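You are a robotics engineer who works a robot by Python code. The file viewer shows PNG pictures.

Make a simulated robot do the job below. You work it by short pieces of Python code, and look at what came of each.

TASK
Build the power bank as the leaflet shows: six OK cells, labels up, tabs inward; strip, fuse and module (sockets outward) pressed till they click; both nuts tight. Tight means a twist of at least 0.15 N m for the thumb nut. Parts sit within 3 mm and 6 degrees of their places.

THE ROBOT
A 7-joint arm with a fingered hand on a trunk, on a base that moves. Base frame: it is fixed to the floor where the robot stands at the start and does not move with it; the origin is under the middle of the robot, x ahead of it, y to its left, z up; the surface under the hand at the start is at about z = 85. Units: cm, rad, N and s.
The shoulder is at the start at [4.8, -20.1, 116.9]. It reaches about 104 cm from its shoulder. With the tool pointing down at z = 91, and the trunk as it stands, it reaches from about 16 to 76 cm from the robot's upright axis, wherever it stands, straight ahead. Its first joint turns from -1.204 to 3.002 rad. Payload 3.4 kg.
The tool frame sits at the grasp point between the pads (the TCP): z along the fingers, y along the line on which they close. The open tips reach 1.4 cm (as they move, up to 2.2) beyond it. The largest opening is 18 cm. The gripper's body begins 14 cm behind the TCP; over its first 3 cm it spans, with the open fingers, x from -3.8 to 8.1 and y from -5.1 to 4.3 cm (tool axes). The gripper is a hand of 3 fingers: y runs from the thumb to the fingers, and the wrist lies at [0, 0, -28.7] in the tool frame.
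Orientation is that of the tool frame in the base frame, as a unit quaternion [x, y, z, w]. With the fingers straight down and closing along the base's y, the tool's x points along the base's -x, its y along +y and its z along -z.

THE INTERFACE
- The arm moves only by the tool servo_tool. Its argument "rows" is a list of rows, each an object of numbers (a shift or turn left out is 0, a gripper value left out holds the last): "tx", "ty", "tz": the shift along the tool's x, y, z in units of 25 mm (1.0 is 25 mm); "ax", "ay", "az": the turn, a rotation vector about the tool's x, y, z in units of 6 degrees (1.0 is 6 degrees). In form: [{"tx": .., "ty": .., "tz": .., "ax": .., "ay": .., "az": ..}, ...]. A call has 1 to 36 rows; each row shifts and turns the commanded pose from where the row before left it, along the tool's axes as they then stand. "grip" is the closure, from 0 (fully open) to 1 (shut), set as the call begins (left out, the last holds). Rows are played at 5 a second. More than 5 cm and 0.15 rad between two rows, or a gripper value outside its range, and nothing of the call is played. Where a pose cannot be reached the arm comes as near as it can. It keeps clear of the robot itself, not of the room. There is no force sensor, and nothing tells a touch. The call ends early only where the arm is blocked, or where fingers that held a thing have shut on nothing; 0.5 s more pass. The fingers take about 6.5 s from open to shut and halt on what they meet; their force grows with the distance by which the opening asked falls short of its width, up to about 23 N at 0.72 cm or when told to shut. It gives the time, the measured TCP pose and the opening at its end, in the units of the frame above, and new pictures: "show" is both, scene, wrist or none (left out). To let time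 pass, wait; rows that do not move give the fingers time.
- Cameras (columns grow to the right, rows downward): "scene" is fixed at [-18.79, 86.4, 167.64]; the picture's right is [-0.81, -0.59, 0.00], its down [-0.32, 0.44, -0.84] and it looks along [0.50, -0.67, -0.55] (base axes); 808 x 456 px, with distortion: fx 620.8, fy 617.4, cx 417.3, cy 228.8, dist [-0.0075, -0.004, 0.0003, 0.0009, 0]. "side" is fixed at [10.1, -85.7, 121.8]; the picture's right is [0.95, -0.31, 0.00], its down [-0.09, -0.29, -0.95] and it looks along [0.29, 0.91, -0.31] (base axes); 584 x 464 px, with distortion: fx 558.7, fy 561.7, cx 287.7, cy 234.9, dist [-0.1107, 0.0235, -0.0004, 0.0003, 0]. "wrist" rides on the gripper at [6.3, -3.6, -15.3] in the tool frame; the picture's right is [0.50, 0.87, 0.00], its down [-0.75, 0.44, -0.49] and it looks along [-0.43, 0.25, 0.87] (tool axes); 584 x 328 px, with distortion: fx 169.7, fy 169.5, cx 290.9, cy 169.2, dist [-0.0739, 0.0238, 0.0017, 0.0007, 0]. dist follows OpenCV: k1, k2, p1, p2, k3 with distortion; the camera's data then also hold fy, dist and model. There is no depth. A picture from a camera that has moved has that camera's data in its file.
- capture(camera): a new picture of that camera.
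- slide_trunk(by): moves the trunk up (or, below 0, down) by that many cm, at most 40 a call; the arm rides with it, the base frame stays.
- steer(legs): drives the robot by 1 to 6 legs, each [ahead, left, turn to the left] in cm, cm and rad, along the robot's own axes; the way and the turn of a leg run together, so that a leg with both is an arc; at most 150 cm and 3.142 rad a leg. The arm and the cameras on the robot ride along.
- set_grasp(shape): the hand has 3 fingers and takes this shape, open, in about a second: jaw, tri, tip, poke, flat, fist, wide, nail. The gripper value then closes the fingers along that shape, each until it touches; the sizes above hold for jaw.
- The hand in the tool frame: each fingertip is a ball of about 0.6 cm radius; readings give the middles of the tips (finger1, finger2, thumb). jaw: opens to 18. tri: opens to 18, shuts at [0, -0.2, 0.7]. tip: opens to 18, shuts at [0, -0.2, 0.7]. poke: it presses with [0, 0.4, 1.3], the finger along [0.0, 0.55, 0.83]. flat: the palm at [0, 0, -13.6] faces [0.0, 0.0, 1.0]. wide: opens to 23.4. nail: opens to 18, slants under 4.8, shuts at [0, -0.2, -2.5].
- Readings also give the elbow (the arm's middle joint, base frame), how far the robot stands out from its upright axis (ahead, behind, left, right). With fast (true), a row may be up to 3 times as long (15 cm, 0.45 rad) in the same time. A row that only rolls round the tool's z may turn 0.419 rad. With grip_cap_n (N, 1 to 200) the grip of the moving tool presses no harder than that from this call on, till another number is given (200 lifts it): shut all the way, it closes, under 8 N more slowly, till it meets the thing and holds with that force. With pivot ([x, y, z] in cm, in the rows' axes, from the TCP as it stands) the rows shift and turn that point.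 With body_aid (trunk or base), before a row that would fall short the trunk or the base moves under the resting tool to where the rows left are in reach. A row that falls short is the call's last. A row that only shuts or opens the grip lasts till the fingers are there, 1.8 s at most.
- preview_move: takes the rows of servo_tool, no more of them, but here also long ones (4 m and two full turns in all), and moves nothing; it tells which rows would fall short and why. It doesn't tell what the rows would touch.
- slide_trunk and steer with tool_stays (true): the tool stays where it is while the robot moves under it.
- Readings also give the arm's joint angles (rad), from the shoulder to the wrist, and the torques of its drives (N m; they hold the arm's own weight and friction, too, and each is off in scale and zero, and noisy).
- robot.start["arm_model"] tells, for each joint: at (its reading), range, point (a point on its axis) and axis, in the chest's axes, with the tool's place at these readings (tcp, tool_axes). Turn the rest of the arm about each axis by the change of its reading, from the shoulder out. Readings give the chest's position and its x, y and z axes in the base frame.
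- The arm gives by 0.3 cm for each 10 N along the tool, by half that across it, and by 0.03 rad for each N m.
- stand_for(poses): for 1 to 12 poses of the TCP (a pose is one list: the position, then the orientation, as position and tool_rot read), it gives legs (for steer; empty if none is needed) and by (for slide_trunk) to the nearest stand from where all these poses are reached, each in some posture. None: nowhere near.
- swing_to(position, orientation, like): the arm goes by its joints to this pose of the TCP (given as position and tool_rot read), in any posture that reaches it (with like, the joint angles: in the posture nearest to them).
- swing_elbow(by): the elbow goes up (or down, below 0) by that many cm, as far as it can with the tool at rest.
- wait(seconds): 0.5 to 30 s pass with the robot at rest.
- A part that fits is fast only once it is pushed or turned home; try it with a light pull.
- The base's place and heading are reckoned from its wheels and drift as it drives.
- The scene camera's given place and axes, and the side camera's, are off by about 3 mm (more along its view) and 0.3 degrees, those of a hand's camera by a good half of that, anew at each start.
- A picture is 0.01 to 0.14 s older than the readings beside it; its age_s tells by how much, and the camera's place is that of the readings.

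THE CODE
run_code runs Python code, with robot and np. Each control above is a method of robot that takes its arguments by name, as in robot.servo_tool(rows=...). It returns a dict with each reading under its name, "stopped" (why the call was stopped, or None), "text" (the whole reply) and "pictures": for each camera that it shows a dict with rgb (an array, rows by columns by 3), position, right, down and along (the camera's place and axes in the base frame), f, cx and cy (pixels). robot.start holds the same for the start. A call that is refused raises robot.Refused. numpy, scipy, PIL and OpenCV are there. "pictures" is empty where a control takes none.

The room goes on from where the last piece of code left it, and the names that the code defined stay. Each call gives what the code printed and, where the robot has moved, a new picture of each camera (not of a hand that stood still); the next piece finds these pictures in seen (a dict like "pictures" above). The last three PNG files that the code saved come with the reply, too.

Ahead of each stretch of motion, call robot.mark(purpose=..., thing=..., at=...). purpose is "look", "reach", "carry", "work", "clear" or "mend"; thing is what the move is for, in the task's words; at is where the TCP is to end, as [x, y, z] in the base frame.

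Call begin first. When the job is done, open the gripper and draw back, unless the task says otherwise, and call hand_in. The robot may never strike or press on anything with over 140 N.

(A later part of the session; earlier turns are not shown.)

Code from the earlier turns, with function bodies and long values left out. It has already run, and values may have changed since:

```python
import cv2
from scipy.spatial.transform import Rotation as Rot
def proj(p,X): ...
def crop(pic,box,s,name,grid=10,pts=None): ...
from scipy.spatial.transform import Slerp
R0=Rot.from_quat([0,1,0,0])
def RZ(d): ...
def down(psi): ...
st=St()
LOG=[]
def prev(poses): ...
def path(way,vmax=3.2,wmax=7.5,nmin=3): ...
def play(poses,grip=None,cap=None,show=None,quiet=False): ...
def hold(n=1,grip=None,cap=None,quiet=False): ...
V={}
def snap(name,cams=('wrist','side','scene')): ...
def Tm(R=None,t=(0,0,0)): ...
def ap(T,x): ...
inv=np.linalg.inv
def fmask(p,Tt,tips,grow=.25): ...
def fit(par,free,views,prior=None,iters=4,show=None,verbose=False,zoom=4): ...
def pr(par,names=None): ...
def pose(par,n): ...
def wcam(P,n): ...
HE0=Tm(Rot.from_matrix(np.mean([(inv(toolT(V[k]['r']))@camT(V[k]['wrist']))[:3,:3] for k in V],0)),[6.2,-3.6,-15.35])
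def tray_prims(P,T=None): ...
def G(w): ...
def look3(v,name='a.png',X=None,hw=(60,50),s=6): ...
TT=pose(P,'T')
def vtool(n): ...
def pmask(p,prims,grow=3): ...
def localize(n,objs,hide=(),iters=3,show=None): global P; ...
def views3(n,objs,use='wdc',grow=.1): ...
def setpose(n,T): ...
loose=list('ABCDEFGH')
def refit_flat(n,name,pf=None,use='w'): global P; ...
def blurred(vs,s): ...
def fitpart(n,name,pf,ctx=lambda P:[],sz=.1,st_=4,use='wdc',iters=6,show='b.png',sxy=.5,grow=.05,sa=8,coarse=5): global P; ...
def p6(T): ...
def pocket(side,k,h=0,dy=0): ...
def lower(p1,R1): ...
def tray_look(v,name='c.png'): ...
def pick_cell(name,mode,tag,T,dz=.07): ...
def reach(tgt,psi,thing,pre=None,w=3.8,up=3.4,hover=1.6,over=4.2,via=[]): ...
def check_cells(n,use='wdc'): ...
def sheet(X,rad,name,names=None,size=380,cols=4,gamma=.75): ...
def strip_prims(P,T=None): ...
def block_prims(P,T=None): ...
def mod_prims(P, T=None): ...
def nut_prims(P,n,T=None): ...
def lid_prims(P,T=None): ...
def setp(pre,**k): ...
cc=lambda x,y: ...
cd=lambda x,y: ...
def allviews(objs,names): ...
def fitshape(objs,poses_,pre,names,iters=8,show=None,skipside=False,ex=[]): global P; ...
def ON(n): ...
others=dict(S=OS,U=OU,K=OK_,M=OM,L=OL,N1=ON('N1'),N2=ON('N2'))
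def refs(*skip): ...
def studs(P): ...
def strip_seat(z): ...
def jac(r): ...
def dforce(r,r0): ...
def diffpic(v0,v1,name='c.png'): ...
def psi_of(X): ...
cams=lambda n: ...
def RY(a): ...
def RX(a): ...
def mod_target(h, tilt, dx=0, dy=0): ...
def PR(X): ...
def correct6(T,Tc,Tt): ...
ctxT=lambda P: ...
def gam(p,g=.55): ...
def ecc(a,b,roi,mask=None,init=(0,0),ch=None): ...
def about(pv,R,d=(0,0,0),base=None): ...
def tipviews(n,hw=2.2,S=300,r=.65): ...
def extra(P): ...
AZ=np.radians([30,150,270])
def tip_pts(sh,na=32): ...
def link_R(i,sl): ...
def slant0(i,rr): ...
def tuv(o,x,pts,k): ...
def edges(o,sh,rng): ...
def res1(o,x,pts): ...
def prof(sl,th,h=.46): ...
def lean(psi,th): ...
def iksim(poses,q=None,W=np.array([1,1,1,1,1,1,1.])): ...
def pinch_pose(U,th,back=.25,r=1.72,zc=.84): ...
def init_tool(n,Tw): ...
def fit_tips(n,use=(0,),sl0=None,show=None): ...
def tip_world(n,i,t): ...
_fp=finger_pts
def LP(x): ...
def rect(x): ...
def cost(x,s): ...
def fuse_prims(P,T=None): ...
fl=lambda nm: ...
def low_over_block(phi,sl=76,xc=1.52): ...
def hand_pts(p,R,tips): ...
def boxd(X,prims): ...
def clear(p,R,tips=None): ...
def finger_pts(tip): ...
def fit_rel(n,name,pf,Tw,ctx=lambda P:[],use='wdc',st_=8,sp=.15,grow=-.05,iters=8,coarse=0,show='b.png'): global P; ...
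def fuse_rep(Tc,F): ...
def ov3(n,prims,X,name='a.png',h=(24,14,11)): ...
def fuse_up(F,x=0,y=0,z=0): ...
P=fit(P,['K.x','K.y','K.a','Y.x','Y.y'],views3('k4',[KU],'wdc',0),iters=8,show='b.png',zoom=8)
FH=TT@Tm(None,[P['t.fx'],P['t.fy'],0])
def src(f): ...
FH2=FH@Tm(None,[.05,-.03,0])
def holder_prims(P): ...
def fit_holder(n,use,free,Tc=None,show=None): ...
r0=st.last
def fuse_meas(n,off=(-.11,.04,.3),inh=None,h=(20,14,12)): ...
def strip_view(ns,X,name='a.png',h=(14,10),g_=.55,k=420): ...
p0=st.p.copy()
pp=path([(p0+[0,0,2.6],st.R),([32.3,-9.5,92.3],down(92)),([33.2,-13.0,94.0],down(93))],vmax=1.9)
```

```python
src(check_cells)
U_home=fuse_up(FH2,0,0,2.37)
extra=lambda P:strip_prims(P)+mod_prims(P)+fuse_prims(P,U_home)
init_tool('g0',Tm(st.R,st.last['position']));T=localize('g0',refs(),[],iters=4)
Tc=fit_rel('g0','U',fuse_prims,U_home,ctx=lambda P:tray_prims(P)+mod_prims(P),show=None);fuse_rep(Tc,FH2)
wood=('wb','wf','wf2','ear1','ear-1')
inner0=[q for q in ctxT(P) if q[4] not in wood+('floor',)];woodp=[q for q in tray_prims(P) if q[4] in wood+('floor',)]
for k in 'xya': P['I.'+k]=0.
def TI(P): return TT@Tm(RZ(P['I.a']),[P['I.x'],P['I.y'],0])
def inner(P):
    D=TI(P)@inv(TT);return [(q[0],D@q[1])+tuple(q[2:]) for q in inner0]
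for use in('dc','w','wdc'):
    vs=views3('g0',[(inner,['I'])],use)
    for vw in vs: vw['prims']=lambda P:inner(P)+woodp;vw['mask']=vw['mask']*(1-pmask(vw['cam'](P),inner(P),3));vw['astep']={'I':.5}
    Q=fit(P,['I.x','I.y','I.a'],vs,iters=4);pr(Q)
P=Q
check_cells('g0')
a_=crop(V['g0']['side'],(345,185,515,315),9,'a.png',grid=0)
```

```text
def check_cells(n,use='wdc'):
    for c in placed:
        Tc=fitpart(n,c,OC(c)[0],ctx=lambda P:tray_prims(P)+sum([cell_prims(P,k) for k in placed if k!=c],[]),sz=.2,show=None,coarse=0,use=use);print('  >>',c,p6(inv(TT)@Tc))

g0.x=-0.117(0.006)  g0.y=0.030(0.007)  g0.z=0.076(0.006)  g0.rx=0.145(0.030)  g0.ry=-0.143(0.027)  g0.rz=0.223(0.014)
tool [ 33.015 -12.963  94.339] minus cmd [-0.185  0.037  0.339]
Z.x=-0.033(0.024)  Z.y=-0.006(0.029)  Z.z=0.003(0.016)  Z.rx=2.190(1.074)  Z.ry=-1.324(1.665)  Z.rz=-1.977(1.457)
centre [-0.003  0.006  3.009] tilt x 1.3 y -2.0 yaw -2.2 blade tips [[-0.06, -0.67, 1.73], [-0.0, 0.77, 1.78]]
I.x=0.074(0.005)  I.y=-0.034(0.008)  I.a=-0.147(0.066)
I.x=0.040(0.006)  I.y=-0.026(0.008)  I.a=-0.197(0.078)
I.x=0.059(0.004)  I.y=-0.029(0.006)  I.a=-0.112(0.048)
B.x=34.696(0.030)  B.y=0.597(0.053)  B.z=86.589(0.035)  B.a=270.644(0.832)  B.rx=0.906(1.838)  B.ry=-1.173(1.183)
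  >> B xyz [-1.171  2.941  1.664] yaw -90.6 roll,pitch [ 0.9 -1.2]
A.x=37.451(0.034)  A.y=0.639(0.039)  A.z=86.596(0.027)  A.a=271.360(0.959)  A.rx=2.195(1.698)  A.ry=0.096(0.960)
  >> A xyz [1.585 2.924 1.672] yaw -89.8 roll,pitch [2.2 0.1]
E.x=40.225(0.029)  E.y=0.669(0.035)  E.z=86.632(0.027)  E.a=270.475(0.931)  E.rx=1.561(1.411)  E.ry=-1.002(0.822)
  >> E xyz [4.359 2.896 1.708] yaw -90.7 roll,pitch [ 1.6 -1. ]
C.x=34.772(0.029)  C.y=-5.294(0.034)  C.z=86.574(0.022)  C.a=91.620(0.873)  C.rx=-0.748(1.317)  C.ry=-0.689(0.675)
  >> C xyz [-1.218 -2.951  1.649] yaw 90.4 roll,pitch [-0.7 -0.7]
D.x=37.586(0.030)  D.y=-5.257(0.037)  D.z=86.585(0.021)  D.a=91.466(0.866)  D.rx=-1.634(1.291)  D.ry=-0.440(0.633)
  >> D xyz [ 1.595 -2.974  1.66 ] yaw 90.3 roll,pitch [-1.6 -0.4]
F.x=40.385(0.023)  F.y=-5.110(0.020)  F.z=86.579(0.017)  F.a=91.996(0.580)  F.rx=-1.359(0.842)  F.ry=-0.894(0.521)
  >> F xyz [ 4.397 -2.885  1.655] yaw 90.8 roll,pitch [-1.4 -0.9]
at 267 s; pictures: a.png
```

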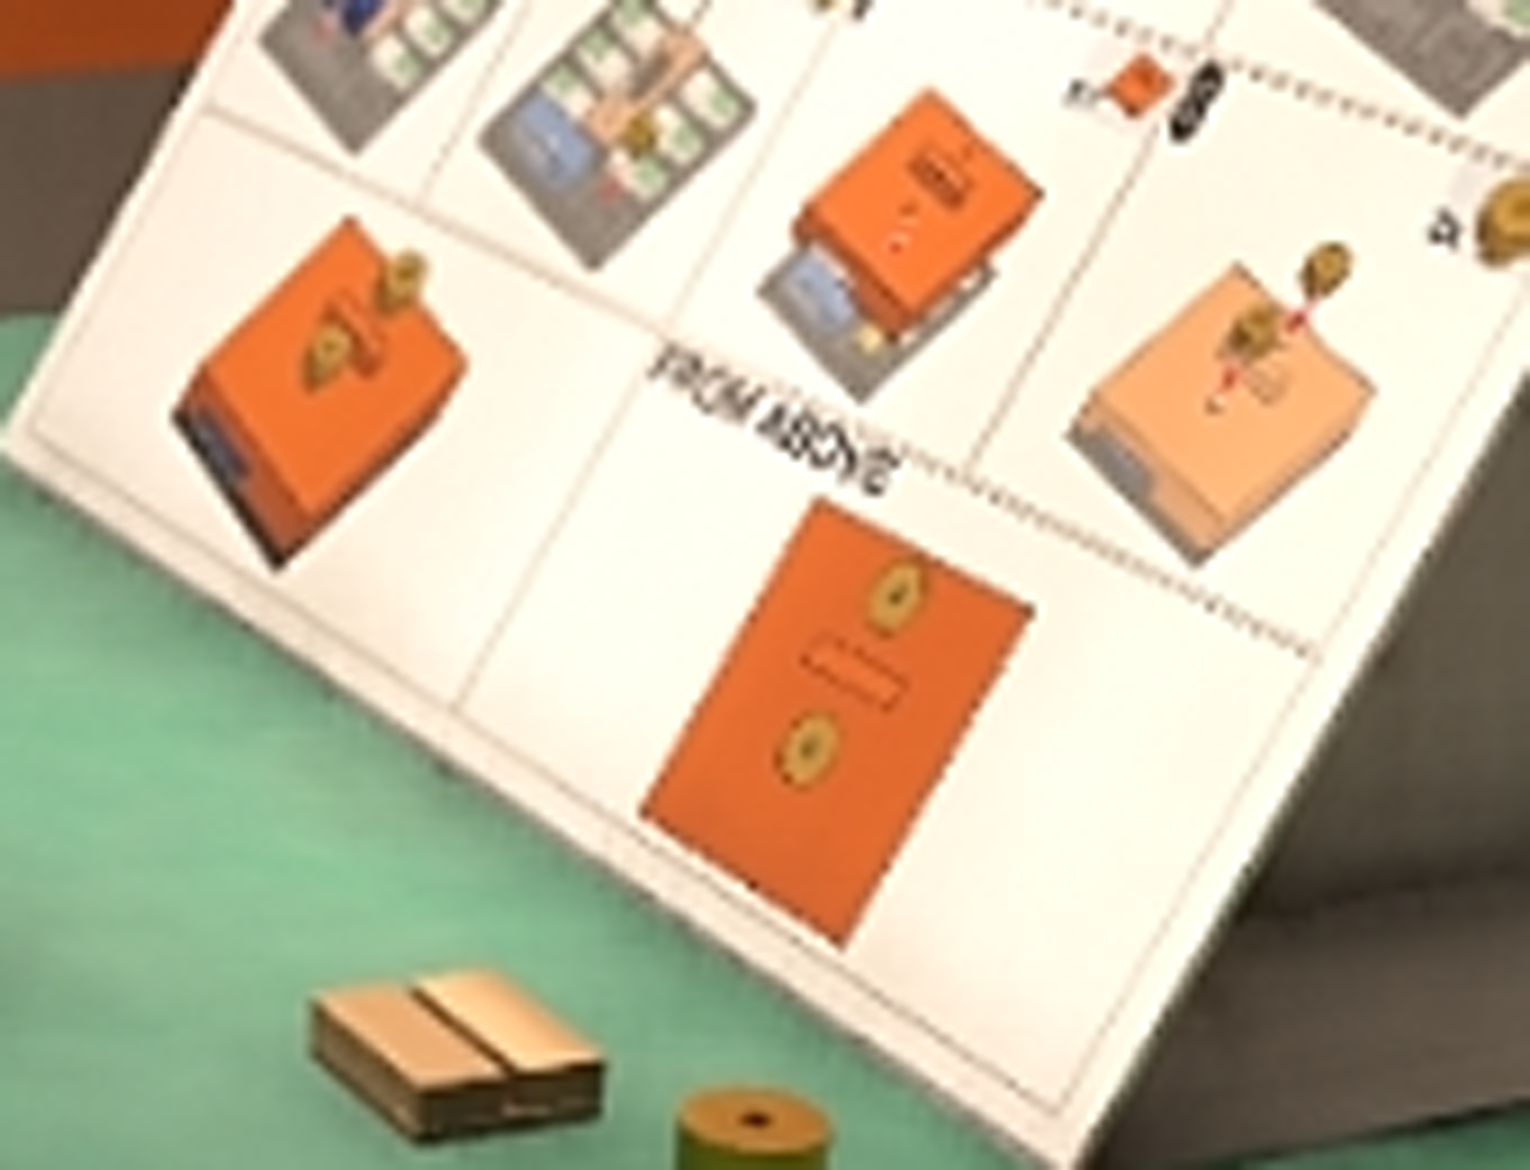

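```python
P['I.x'],P['I.y'],P['I.a']=.068,-.031,-.13
INNER=inner(P)
def OTP(): return (lambda P:woodp+INNER,['T'])
ctxT=lambda P:woodp+INNER
print(others.keys(),loose)
refit_flat('g0','L',lid_prims,use='wdc')
L0=pose(P,'L')
wc=V['g0']['wrist']
def cam_at(Tt):
    C=Tt@HE0;d=dict(wcam(P,'g0'));d.update(position=C[:3,3],right=C[:3,0],down=C[:3,1],along=C[:3,2]);return d
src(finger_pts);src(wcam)
tips=[[.55,.6,.55],[-.55,.6,.55],[0,-1.35,.6]]
for oy in(1.05,-1.05):
    Tt=Tm(down(95.3),ap(L0,np.array([1.605-.35,oy,2.138+1.35])));c=cam_at(Tt);m=fmask(c,Tt,tips,0)
    print(oy,[ (proj(c,ap(L0,np.array([1.614+s*2.793,0,2.14]))).round(), cv2.distanceTransform(m.astype(np.uint8),cv2.DIST_L2,3)[tuple(proj(c,ap(L0,np.array([1.614+s*2.793,0,2.14]))).round().astype(int)[::-1])]) for s in(1,-1)])
```

```text
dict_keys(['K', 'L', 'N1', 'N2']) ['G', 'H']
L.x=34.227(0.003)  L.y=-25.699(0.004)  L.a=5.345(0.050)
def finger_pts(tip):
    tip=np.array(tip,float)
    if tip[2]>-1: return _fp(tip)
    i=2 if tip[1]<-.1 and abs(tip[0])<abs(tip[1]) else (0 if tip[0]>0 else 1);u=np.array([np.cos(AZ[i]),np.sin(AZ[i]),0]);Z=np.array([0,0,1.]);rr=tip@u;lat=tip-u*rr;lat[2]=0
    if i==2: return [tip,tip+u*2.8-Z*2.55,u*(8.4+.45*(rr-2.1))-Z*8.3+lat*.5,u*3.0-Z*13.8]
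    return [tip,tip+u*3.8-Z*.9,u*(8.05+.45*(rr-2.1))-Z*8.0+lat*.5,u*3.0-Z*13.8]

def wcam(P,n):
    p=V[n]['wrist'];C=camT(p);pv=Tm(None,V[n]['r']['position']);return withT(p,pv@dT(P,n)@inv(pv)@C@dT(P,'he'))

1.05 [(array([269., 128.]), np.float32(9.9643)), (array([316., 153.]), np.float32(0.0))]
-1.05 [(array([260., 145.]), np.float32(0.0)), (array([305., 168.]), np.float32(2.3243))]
at 267 s; pictures: b.png
```

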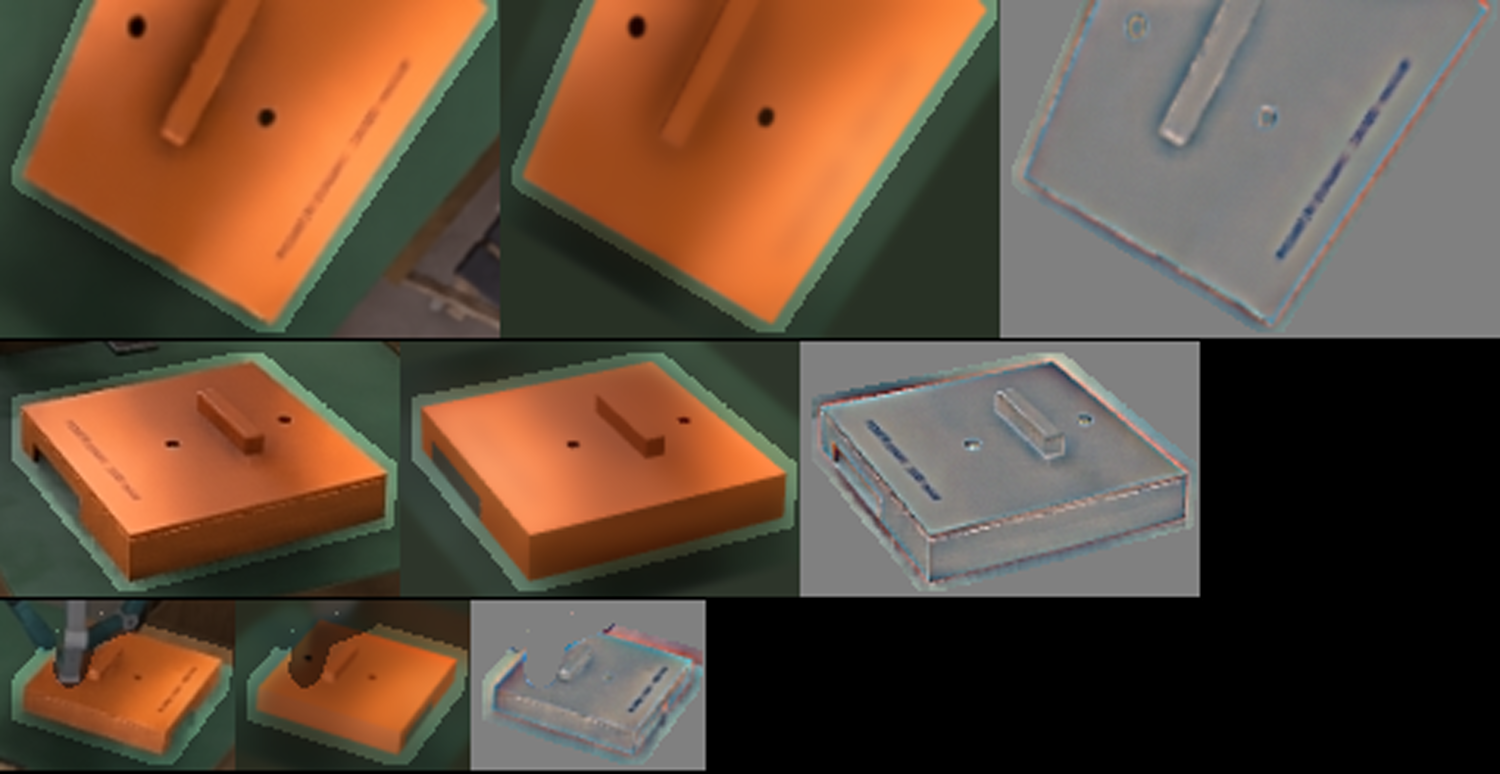

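```python
for i,(p,R,g,r) in enumerate(LOG[:56]):
    if p[2]<86.9: print(i,round(r['time_s']),np.round(p,2),r['position'],None if g is None else round(g,2),r['grip_width'],r['fingertips'],np.round(100*dforce(r,LOG[i-1][3]),1))
gL=ap(L0,np.array([1.605-.45,1.1,2.138+1.4]));print(gL)
robot.mark(purpose='reach',thing='lid',at=np.round(gL,2).tolist())
r=robot.set_grasp(shape='jaw');st.last=r;print(r['position'],r['fingertips'])
off=np.array([-.12,.04,.3]);p1=gL+[0,0,1.7]-off;R1=down(95.3)
pp=path([(p1+[-.3,1.5,2.0],R1),(p1,R1)],vmax=.62);print(len(pp))
print([round(min(clear(p,R,[[.866*q,.5*q,.7],[-.866*q,.5*q,.7],[0,-q,.7]]).values()),1) for (p,R),q in zip(pp,np.linspace(9.6,4,len(pp)))])
play(pp,grip=G(3.3),cap=15);snap('g1')
```

```text
2 7 [43.45 12.07 86.27] [43.45, 12.02, 86.39] 0.79 3.75 [[2.06, 1.17, 0.75], [-2.08, 1.16, 0.79], [-0.02, -2.49, 0.6]] [ 0.5  0.2 -1.8]
3 9 [43.45 12.07 86.27] [43.44, 12.02, 86.35] 1 2.2 [[0.91, 0.69, 0.55], [-0.74, 0.69, 0.51], [0.03, -1.76, 0.63]] [-0.2 -0.5  1.9]
9 21 [35.58 12.35 86.09] [35.62, 12.35, 86.46] None 3.24 [[1.8, 1.09, 0.68], [-1.91, 1.11, 0.7], [0.0, -2.15, 0.71]] [-0.4 -0.1 -1.7]
10 23 [35.58 12.35 86.09] [35.46, 12.38, 86.43] 1 1.54 [[1.28, 0.55, 0.71], [-1.28, 0.7, 0.69], [-0.02, -1.21, 0.68]] [ 1.2  0.5 -0.9]
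17 40 [44.02 24.68 86.18] [43.99, 24.7, 86.58] None 3.71 [[2.19, 1.28, 0.78], [-2.21, 1.28, 0.7], [0.05, -2.5, 0.62]] [ 0.2 -0.9  1.4]
18 42 [44.02 24.68 86.18] [43.97, 24.72, 86.54] 1 1.87 [[0.78, 0.61, 0.64], [-0.6, 0.58, 0.6], [0.0, -1.95, 0.74]] [-0.5  0.6  0.4]
25 55 [49.81  6.34 86.26] [49.86, 6.37, 86.63] None 3.93 [[2.21, 1.28, 0.71], [-2.24, 1.32, 0.76], [0.01, -2.53, 0.73]] [-0.  -0.1  0.4]
26 57 [49.81  6.34 86.26] [49.87, 6.37, 86.65] 1 2.02 [[0.72, 0.59, 0.66], [-0.78, 0.55, 0.57], [0.03, -1.91, 0.71]] [-0.2 -0.2  0.6]
33 72 [52.92 18.31 86.05] [52.91, 18.44, 86.5] None 3.13 [[1.89, 1.07, 0.68], [-1.86, 1.12, 0.67], [0.01, -2.25, 0.62]] [-0.2 -0.2 -1.9]
34 73 [52.92 18.31 86.05] [52.91, 18.29, 86.4] 1 1.63 [[1.12, 0.64, 0.7], [-1.24, 0.61, 0.62], [-0.03, -1.07, 0.61]] [-0.6 -1.   0.3]
41 92 [56.78 25.87 86.1 ] [56.8, 25.89, 86.47] None 3.85 [[2.38, 1.27, 0.66], [-2.24, 1.25, 0.71], [-0.03, -2.52, 0.68]] [ 0.2 -0.9 -2.7]
42 94 [56.78 25.87 86.1 ] [56.72, 25.71, 86.41] 1 1.98 [[0.78, 0.87, 0.58], [-1.22, 0.82, 0.61], [0.0, -1.67, 0.7]] [ 0.4  1.  -0.1]
49 110 [ 31.43 -15.32  86.32] [31.5, -15.31, 86.72] None 3.03 [[1.86, 1.01, 0.67], [-1.81, 0.93, 0.69], [0.0, -2.07, 0.67]] [ 0.2  0.4 -3. ]
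50 112 [ 31.43 -15.32  86.32] [31.41, -15.31, 86.65] 1 1.58 [[0.51, 0.54, 0.62], [-0.77, 0.57, 0.39], [0.08, -1.39, 0.55]] [-1.1 -0.3  1.4]
51 113 [ 31.37 -15.32  85.99] [31.4, -15.27, 86.62] 1 1.63 [[0.46, 0.67, 0.57], [-0.79, 0.67, 0.56], [0.08, -1.39, 0.55]] [-1.1  0.1 -8.1]
52 114 [ 31.37 -15.32  85.99] [31.58, -15.21, 86.65] 1 1.51 [[0.46, 0.67, 0.57], [-0.6, 0.63, 0.53], [0.08, -1.39, 0.55]] [-0.1 -0.9  0.4]
[ 35.274 -24.496  88.463]
[33.18, -12.95, 94.33] [[7.91, 4.59, 0.72], [-7.93, 4.59, 0.75], [0.04, -9.48, 0.84]]
24
[np.float64(5.3), np.float64(5.2), np.float64(5.1), np.float64(5.0), np.float64(4.9), np.float64(4.8), np.float64(4.6), np.float64(4.5), np.float64(4.4), np.float64(4.3), np.float64(4.2), np.float64(4.0), np.float64(3.9), np.float64(3.8), np.float64(3.7), np.float64(3.5), np.float64(3.4), np.float64(3.3), np.float64(3.0), np.float64(2.5), np.float64(2.1), np.float64(1.7), np.float64(1.4), np.float64(1.3)]
t 273.4 pos [35.26, -24.46, 90.16] err [-0.134  0.076  0.297] rot err [ 0.015 -0.324 -0.032] w 3.23 stop None
   tips [[2.08, 1.05, 0.68], [-1.88, 1.14, 0.69], [0.01, -2.34, 0.8]] q [2.231, 1.227, -2.135, 2.292, -1.459, 1.433, 0.915] tau [11.61, -5.99, 8.27, -1.95, 0.68, -0.09, -0.09]
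at 273 s; pictures: scene, wrist, side
```

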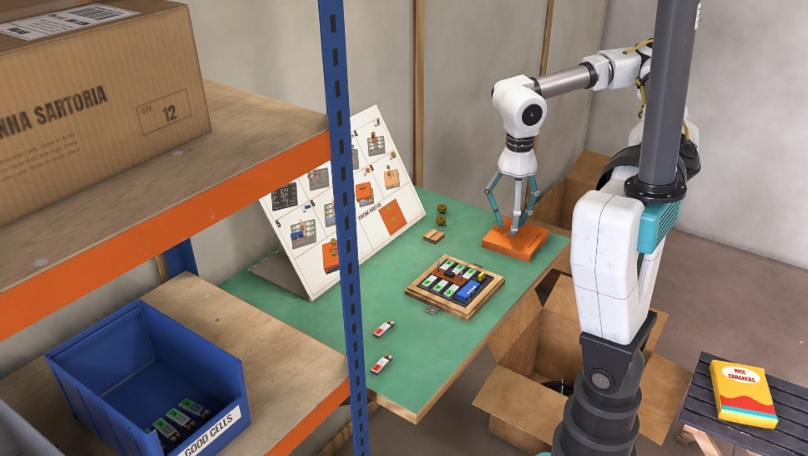

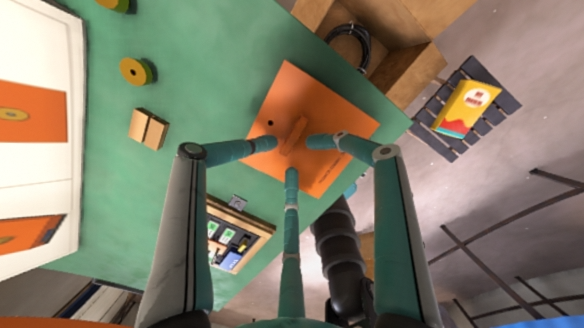

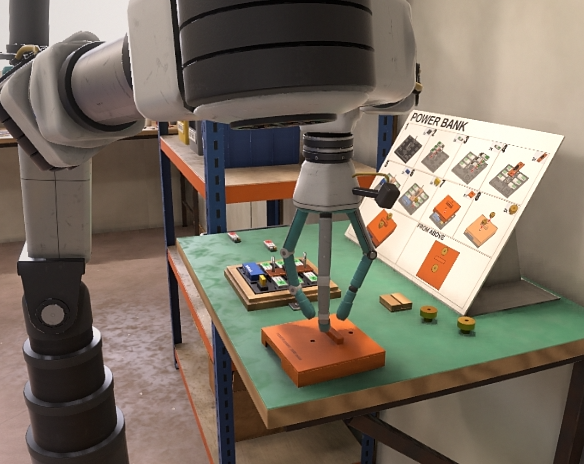

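```python
init_tool('g1',Tm(st.R,st.last['position']));T=localize('g1',refs(),[],iters=4)
print('in lid',p6(inv(L0)@T@Tm(R0.inv(),[0,0,0])))
gL=ap(L0,np.array([1.605-.45,1.1,2.138+1.45]))
d=gL-T[:3,3];print(d);assert np.abs(d[:2]).max()<.4
r0=st.last
lower(st.p+d,st.R);print(100*dforce(st.last,r0))
hold(1,grip=1,cap=14);snap('g2')
look3(V['g2'],X=gL+[0,0,-1],hw=(50,40),s=8)
```

```text
g1.x=-0.122(0.006)  g1.y=-0.110(0.005)  g1.z=0.134(0.009)  g1.rx=0.231(0.037)  g1.ry=0.248(0.028)  g1.rz=0.112(0.016)
tool [ 35.279 -24.525  90.17 ] minus cmd [-0.115  0.011  0.308]
in lid xyz [1.157 1.071 5.246] yaw 90.0 roll,pitch [-0.2 -0.1]
[-0.005  0.029 -1.658]
t 274.7 pos [35.24, -24.54, 88.68] err [-0.149 -0.033  0.475] rot err [ 0.015 -0.324 -0.032] w 3.24 stop None
   tips [[2.08, 1.05, 0.68], [-1.88, 1.14, 0.69], [0.01, -2.34, 0.8]] q [2.197, 1.223, -2.145, 2.293, -1.494, 1.407, 0.922] tau [10.95, -6.16, 7.98, -1.56, 0.58, -0.17, -0.08]
[-0.036  0.372 -1.91 ]
t 276.5 pos [35.38, -24.48, 88.54] err [-0.009  0.027  0.335] rot err [-0.139 -0.493 -0.194] w 1.19 stop None
   tips [[0.49, 0.64, 0.49], [-0.55, 0.71, 0.58], [-0.02, -1.07, 0.61]] q [2.196, 1.223, -2.145, 2.293, -1.497, 1.405, 0.922] tau [11.9, -5.91, 8.32, -1.13, 0.9, -0.12, -0.06]
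at 277 s; pictures: scene, wrist, side, a.png
```

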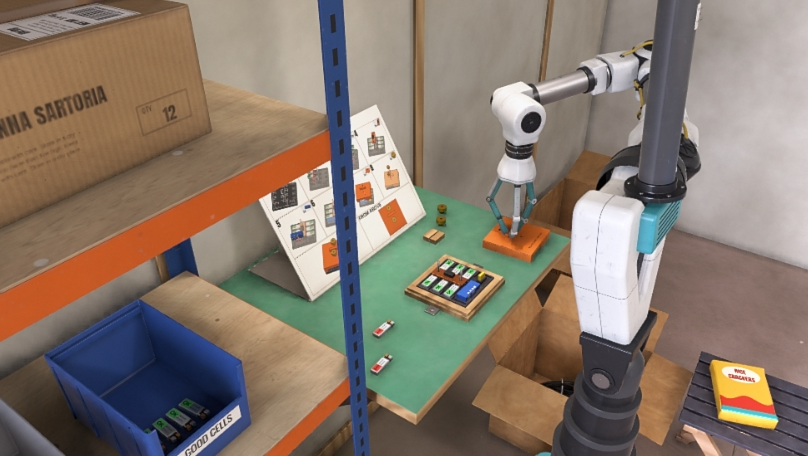

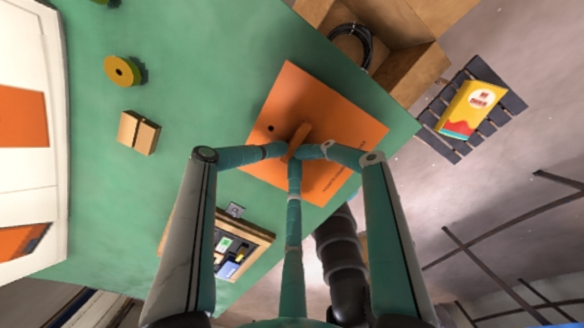

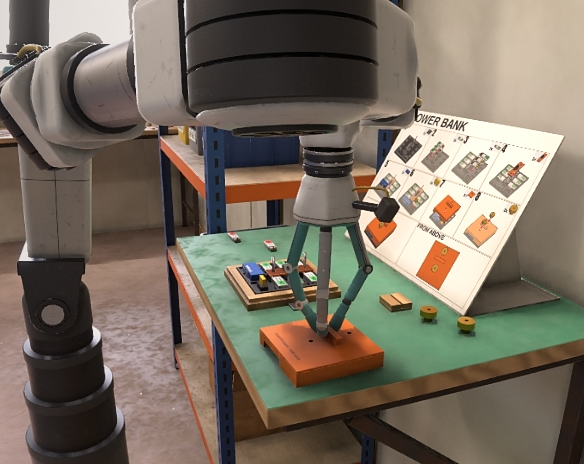

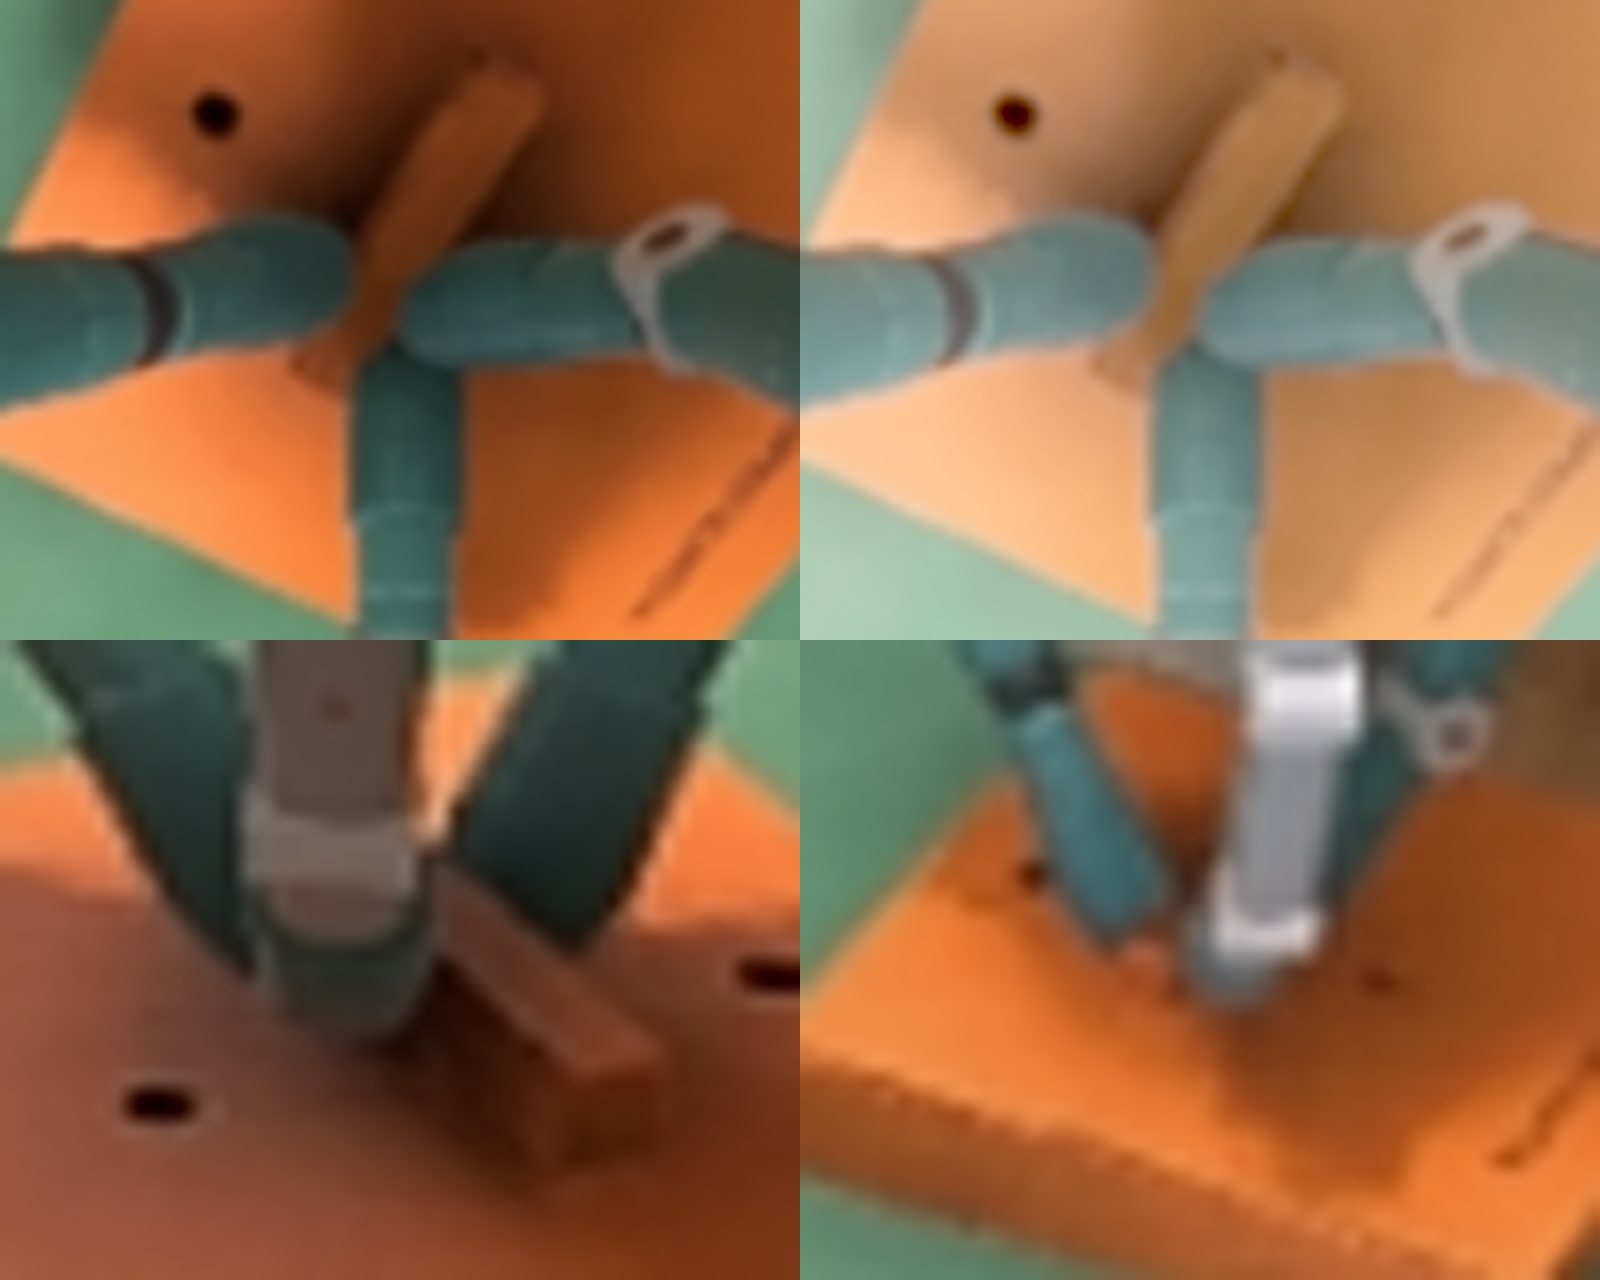

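```python
LT=TI(P)@Tm(None,[0,0,2.064])
robot.mark(purpose='carry',thing='lid',at=np.round(ap(LT,np.array([1.4,1.1,3.6])),2).tolist())
r1=st.last;p0=st.p.copy()
play([(p0+[0,0,z],st.R) for z in (.15,.45,.9,1.35,1.6)]);snap('g3');print(100*dforce(st.last,r1))
def lid_meas(n,guess,ctx=lambda P:[],coarse=6,use='wdc'):
    init_tool(n,Tm(st.R,st.last['position']));T0=vtool(n)
    T=localize(n,refs('L'),lid_prims(P,T0@guess),iters=4)
    setpose('L',T@guess);Tl=fitpart(n,'L',lid_prims,ctx=ctx,sz=.4,st_=8,coarse=coarse,use=use)
    return T,Tl,inv(T)@Tl
init_tool('g2',Tm(V['g2']['cmd'][1],V['g2']['r']['position']))
inh_L=inv(vtool('g2'))@L0@Tm(None,[-.2,0,0])
T,Tl,inh_L=lid_meas('g3',inh_L);print(p6(Tl),Tl[2,3]-P['W.z'])
look3(V['g3'],X=gL+[0,0,0],hw=(50,40),s=8)
```

```text
t 278.0 pos [35.32, -24.44, 90.1] err [-0.069  0.067  0.295] rot err [-0.07  -0.247 -0.11 ] w 1.19 stop None
   tips [[0.4, 0.68, 0.57], [-0.44, 0.7, 0.47], [0.06, -1.19, 0.54]] q [2.22, 1.23, -2.121, 2.293, -1.461, 1.44, 0.915] tau [12.86, -5.71, 8.6, -1.84, 0.95, -0.02, -0.18]
[ 0.293 -0.629  2.355]
g3.x=-0.078(0.014)  g3.y=0.000(0.011)  g3.z=0.112(0.016)  g3.rx=0.052(0.057)  g3.ry=0.413(0.046)  g3.rz=0.081(0.035)
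tool [ 35.301 -24.545  90.19 ] minus cmd [-0.088 -0.038  0.386]
L.x=33.914(0.008)  L.y=-25.630(0.009)  L.z=86.549(0.009)  L.a=5.467(0.136)  L.rx=2.396(0.161)  L.ry=1.466(0.166)
xyz [ 33.914 -25.63   86.549] yaw 5.5 roll,pitch [2.4 1.5] 1.6248069487581347
at 278 s; pictures: scene, wrist, side, b.png, a.png
```

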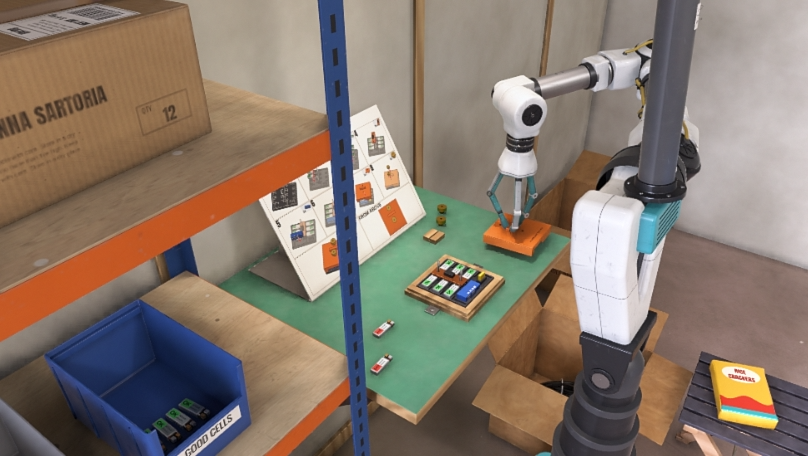

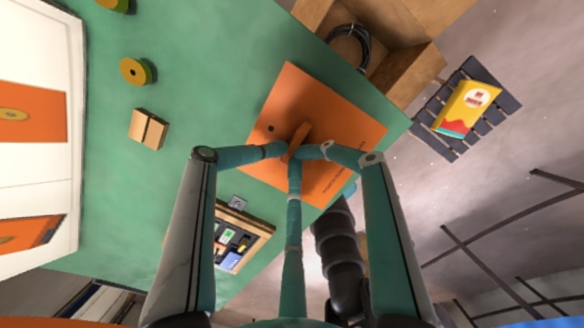

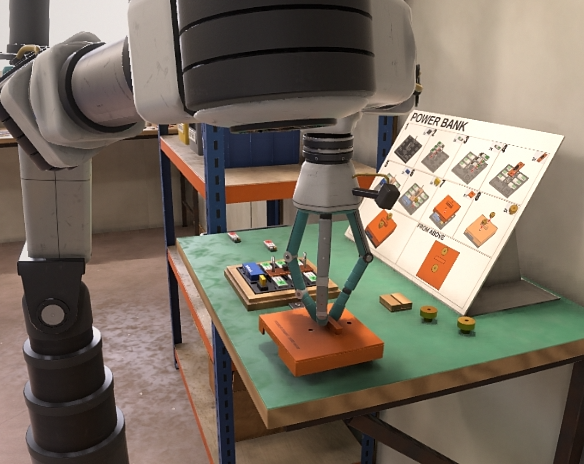

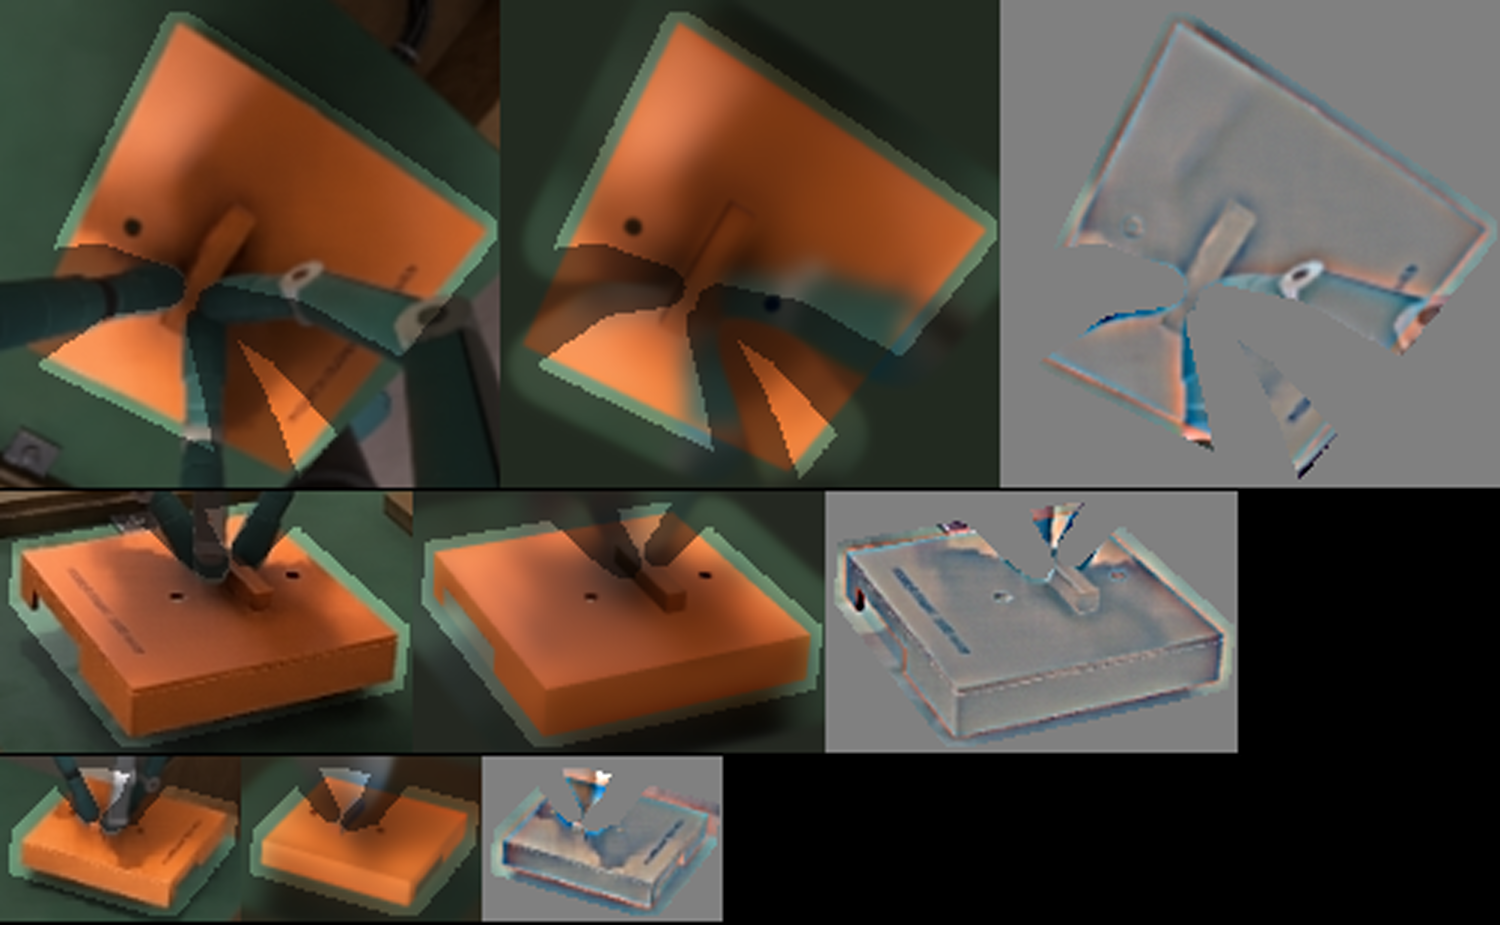

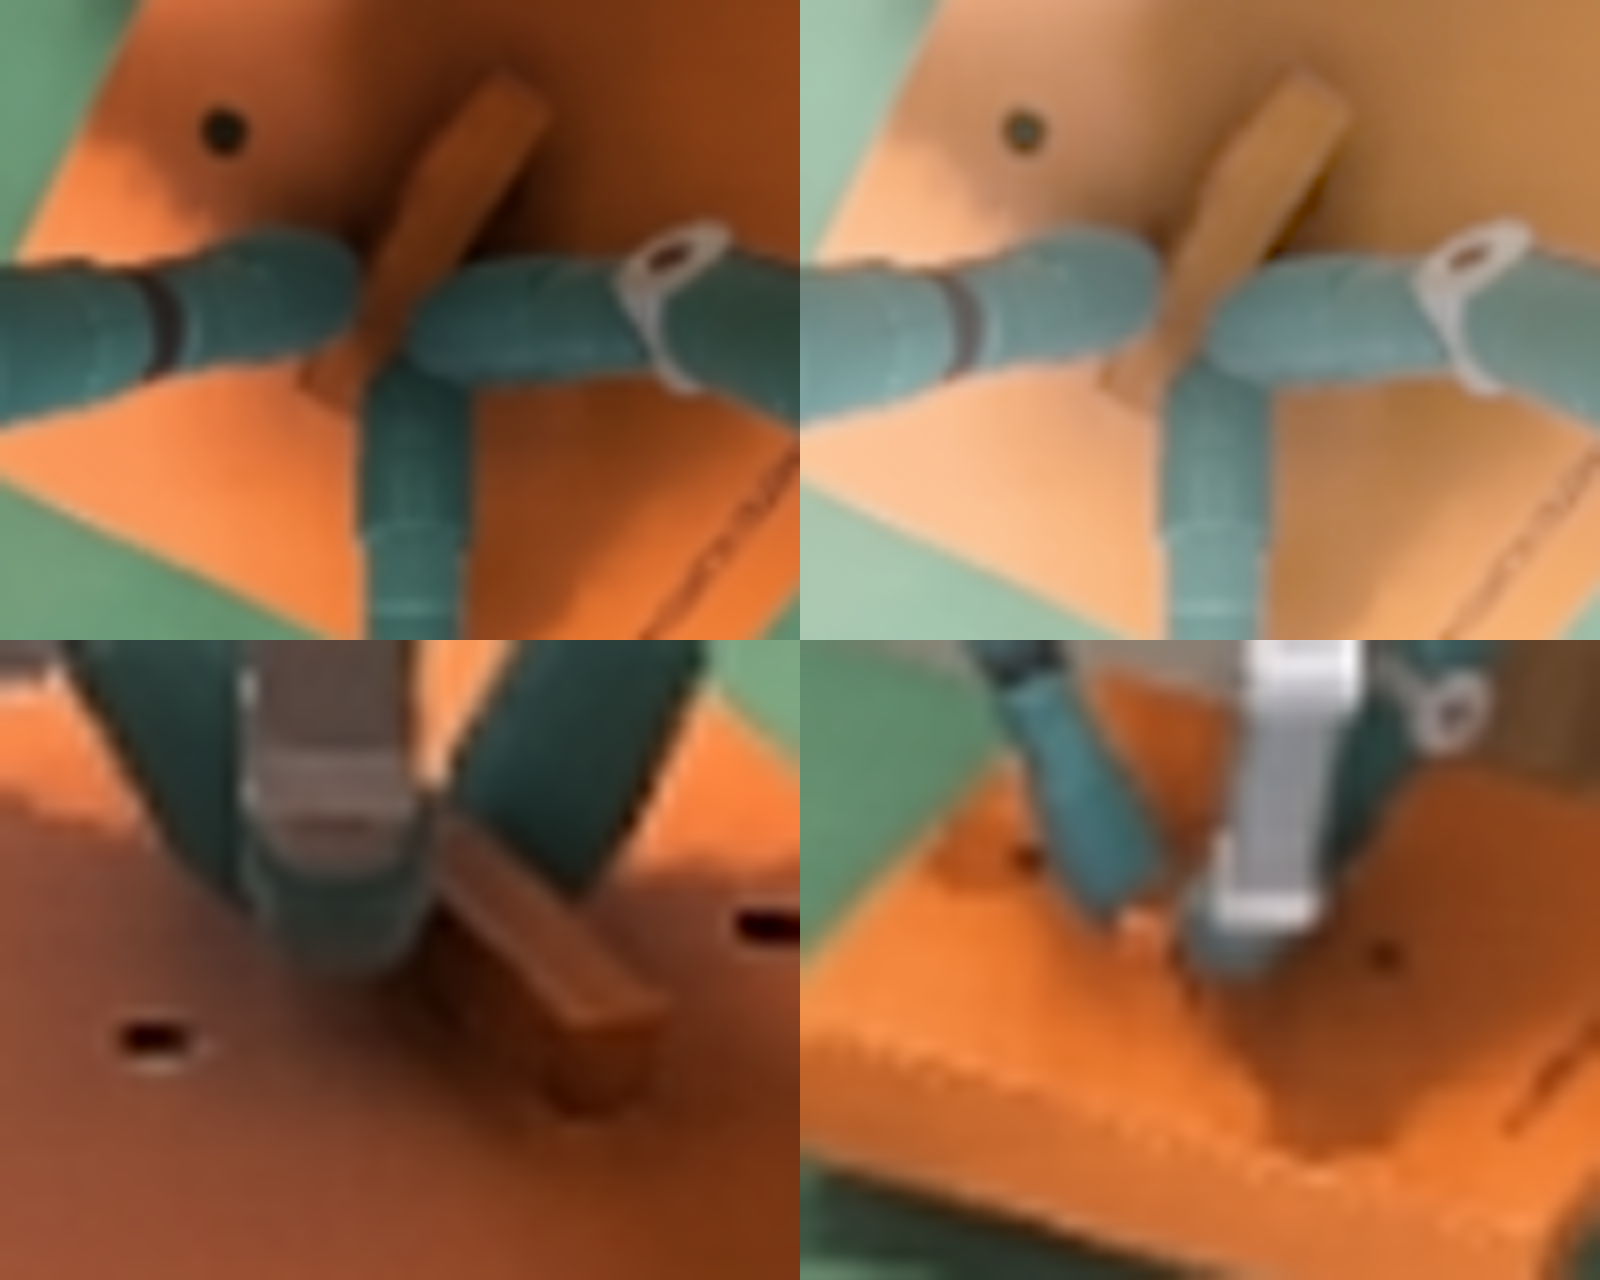

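```python
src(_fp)
_fp_old=finger_pts
def finger_pts(tip):
    tip=np.array(tip,float)
    if tip[2]<=-1: return _fp_old(tip)
    az=np.arctan2(tip[1],tip[0]);i=int(np.argmax(np.cos(np.array(AZ)-az)));u=np.array([np.cos(AZ[i]),np.sin(AZ[i]),0]);rr=tip@u;lat=tip-u*rr;lat[2]=0
    f=_fp(u*rr+[0,0,tip[2]]);return [np.array(q)+lat*k for q,k in zip(f,(1,.8,.45,0))]
T,Tl,inh_L=lid_meas('g3',inh_L,coarse=0);print(p6(Tl))
LT=TI(P)@Tm(None,[0.003,-.008,2.064])
p1,R1=correct6(T,Tl,LT@Tm(None,[0,0,4.1-2.064]))
p0=st.p.copy();zc=p1[2]+2.6
Rm=Slerp([0,1],Rot.concatenate([st.R,R1]))(.5)
pp=path([([p0[0]+.3,p0[1]+3,p0[2]+2.6],st.R),([p1[0]-.8,p1[1]-11,zc],Rm),([p1[0],p1[1]-1.6,zc],R1),(p1+[0,0,1.3],R1),(p1,R1)],vmax=1.7)
def lid_gap(p,R):
    Tl_=Tm(R,p+[-.09,-.04,.38])@inv(Tm(st.R,st.p+[-.09,-.04,.38]))@Tl;s=np.linspace(-6,6,49);o=np.ones(49)*5.9;E=np.vstack([np.c_[s,o],np.c_[s,-o],np.c_[o,s],np.c_[-o,s]])
    return boxd(ap(Tl_,np.c_[E,np.zeros(len(E))]),ctxT(P))
g_=[round(lid_gap(p,R),1) for p,R in pp];print(g_,prev(pp)['text'][:40]);assert min(g_)>.8
play(pp);snap('g4')
T,Tl,inh_L2=lid_meas('g4',inh_L,ctx=ctxT);print('rel seat',p6(inv(LT)@Tl),'in-hand change',p6(inv(inh_L)@inh_L2))
```

```text
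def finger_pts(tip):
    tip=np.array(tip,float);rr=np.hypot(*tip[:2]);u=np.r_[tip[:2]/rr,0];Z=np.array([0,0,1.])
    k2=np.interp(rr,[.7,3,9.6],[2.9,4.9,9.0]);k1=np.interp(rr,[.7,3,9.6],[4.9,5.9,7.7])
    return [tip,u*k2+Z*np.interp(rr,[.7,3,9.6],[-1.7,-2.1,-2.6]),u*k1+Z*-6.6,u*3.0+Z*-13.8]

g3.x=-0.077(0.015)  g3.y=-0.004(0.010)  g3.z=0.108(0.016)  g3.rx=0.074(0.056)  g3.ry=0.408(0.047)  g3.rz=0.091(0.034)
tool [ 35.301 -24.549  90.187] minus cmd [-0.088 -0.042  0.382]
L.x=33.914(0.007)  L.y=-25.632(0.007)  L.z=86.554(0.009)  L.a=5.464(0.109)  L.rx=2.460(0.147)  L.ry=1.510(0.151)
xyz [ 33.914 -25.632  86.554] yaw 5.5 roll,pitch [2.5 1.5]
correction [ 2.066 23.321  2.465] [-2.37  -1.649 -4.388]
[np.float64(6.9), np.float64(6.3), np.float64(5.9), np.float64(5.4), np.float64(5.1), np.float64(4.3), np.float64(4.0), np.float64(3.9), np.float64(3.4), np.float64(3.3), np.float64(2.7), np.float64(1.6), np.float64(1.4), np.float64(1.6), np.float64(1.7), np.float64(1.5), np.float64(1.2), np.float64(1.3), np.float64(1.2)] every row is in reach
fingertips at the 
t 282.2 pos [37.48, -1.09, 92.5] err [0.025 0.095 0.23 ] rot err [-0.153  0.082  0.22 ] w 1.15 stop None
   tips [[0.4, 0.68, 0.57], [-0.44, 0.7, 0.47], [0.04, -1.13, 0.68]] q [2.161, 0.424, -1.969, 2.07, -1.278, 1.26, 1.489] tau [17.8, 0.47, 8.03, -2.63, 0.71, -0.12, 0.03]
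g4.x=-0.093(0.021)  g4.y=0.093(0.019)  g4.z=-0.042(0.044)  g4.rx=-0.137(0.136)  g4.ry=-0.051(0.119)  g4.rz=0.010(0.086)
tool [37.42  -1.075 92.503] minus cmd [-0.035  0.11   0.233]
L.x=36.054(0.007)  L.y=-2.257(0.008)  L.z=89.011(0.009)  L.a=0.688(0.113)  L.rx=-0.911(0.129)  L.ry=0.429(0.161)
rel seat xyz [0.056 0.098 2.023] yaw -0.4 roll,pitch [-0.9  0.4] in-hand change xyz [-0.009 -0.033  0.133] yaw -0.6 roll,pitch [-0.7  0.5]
at 282 s; pictures: scene, wrist, side, b.png
```

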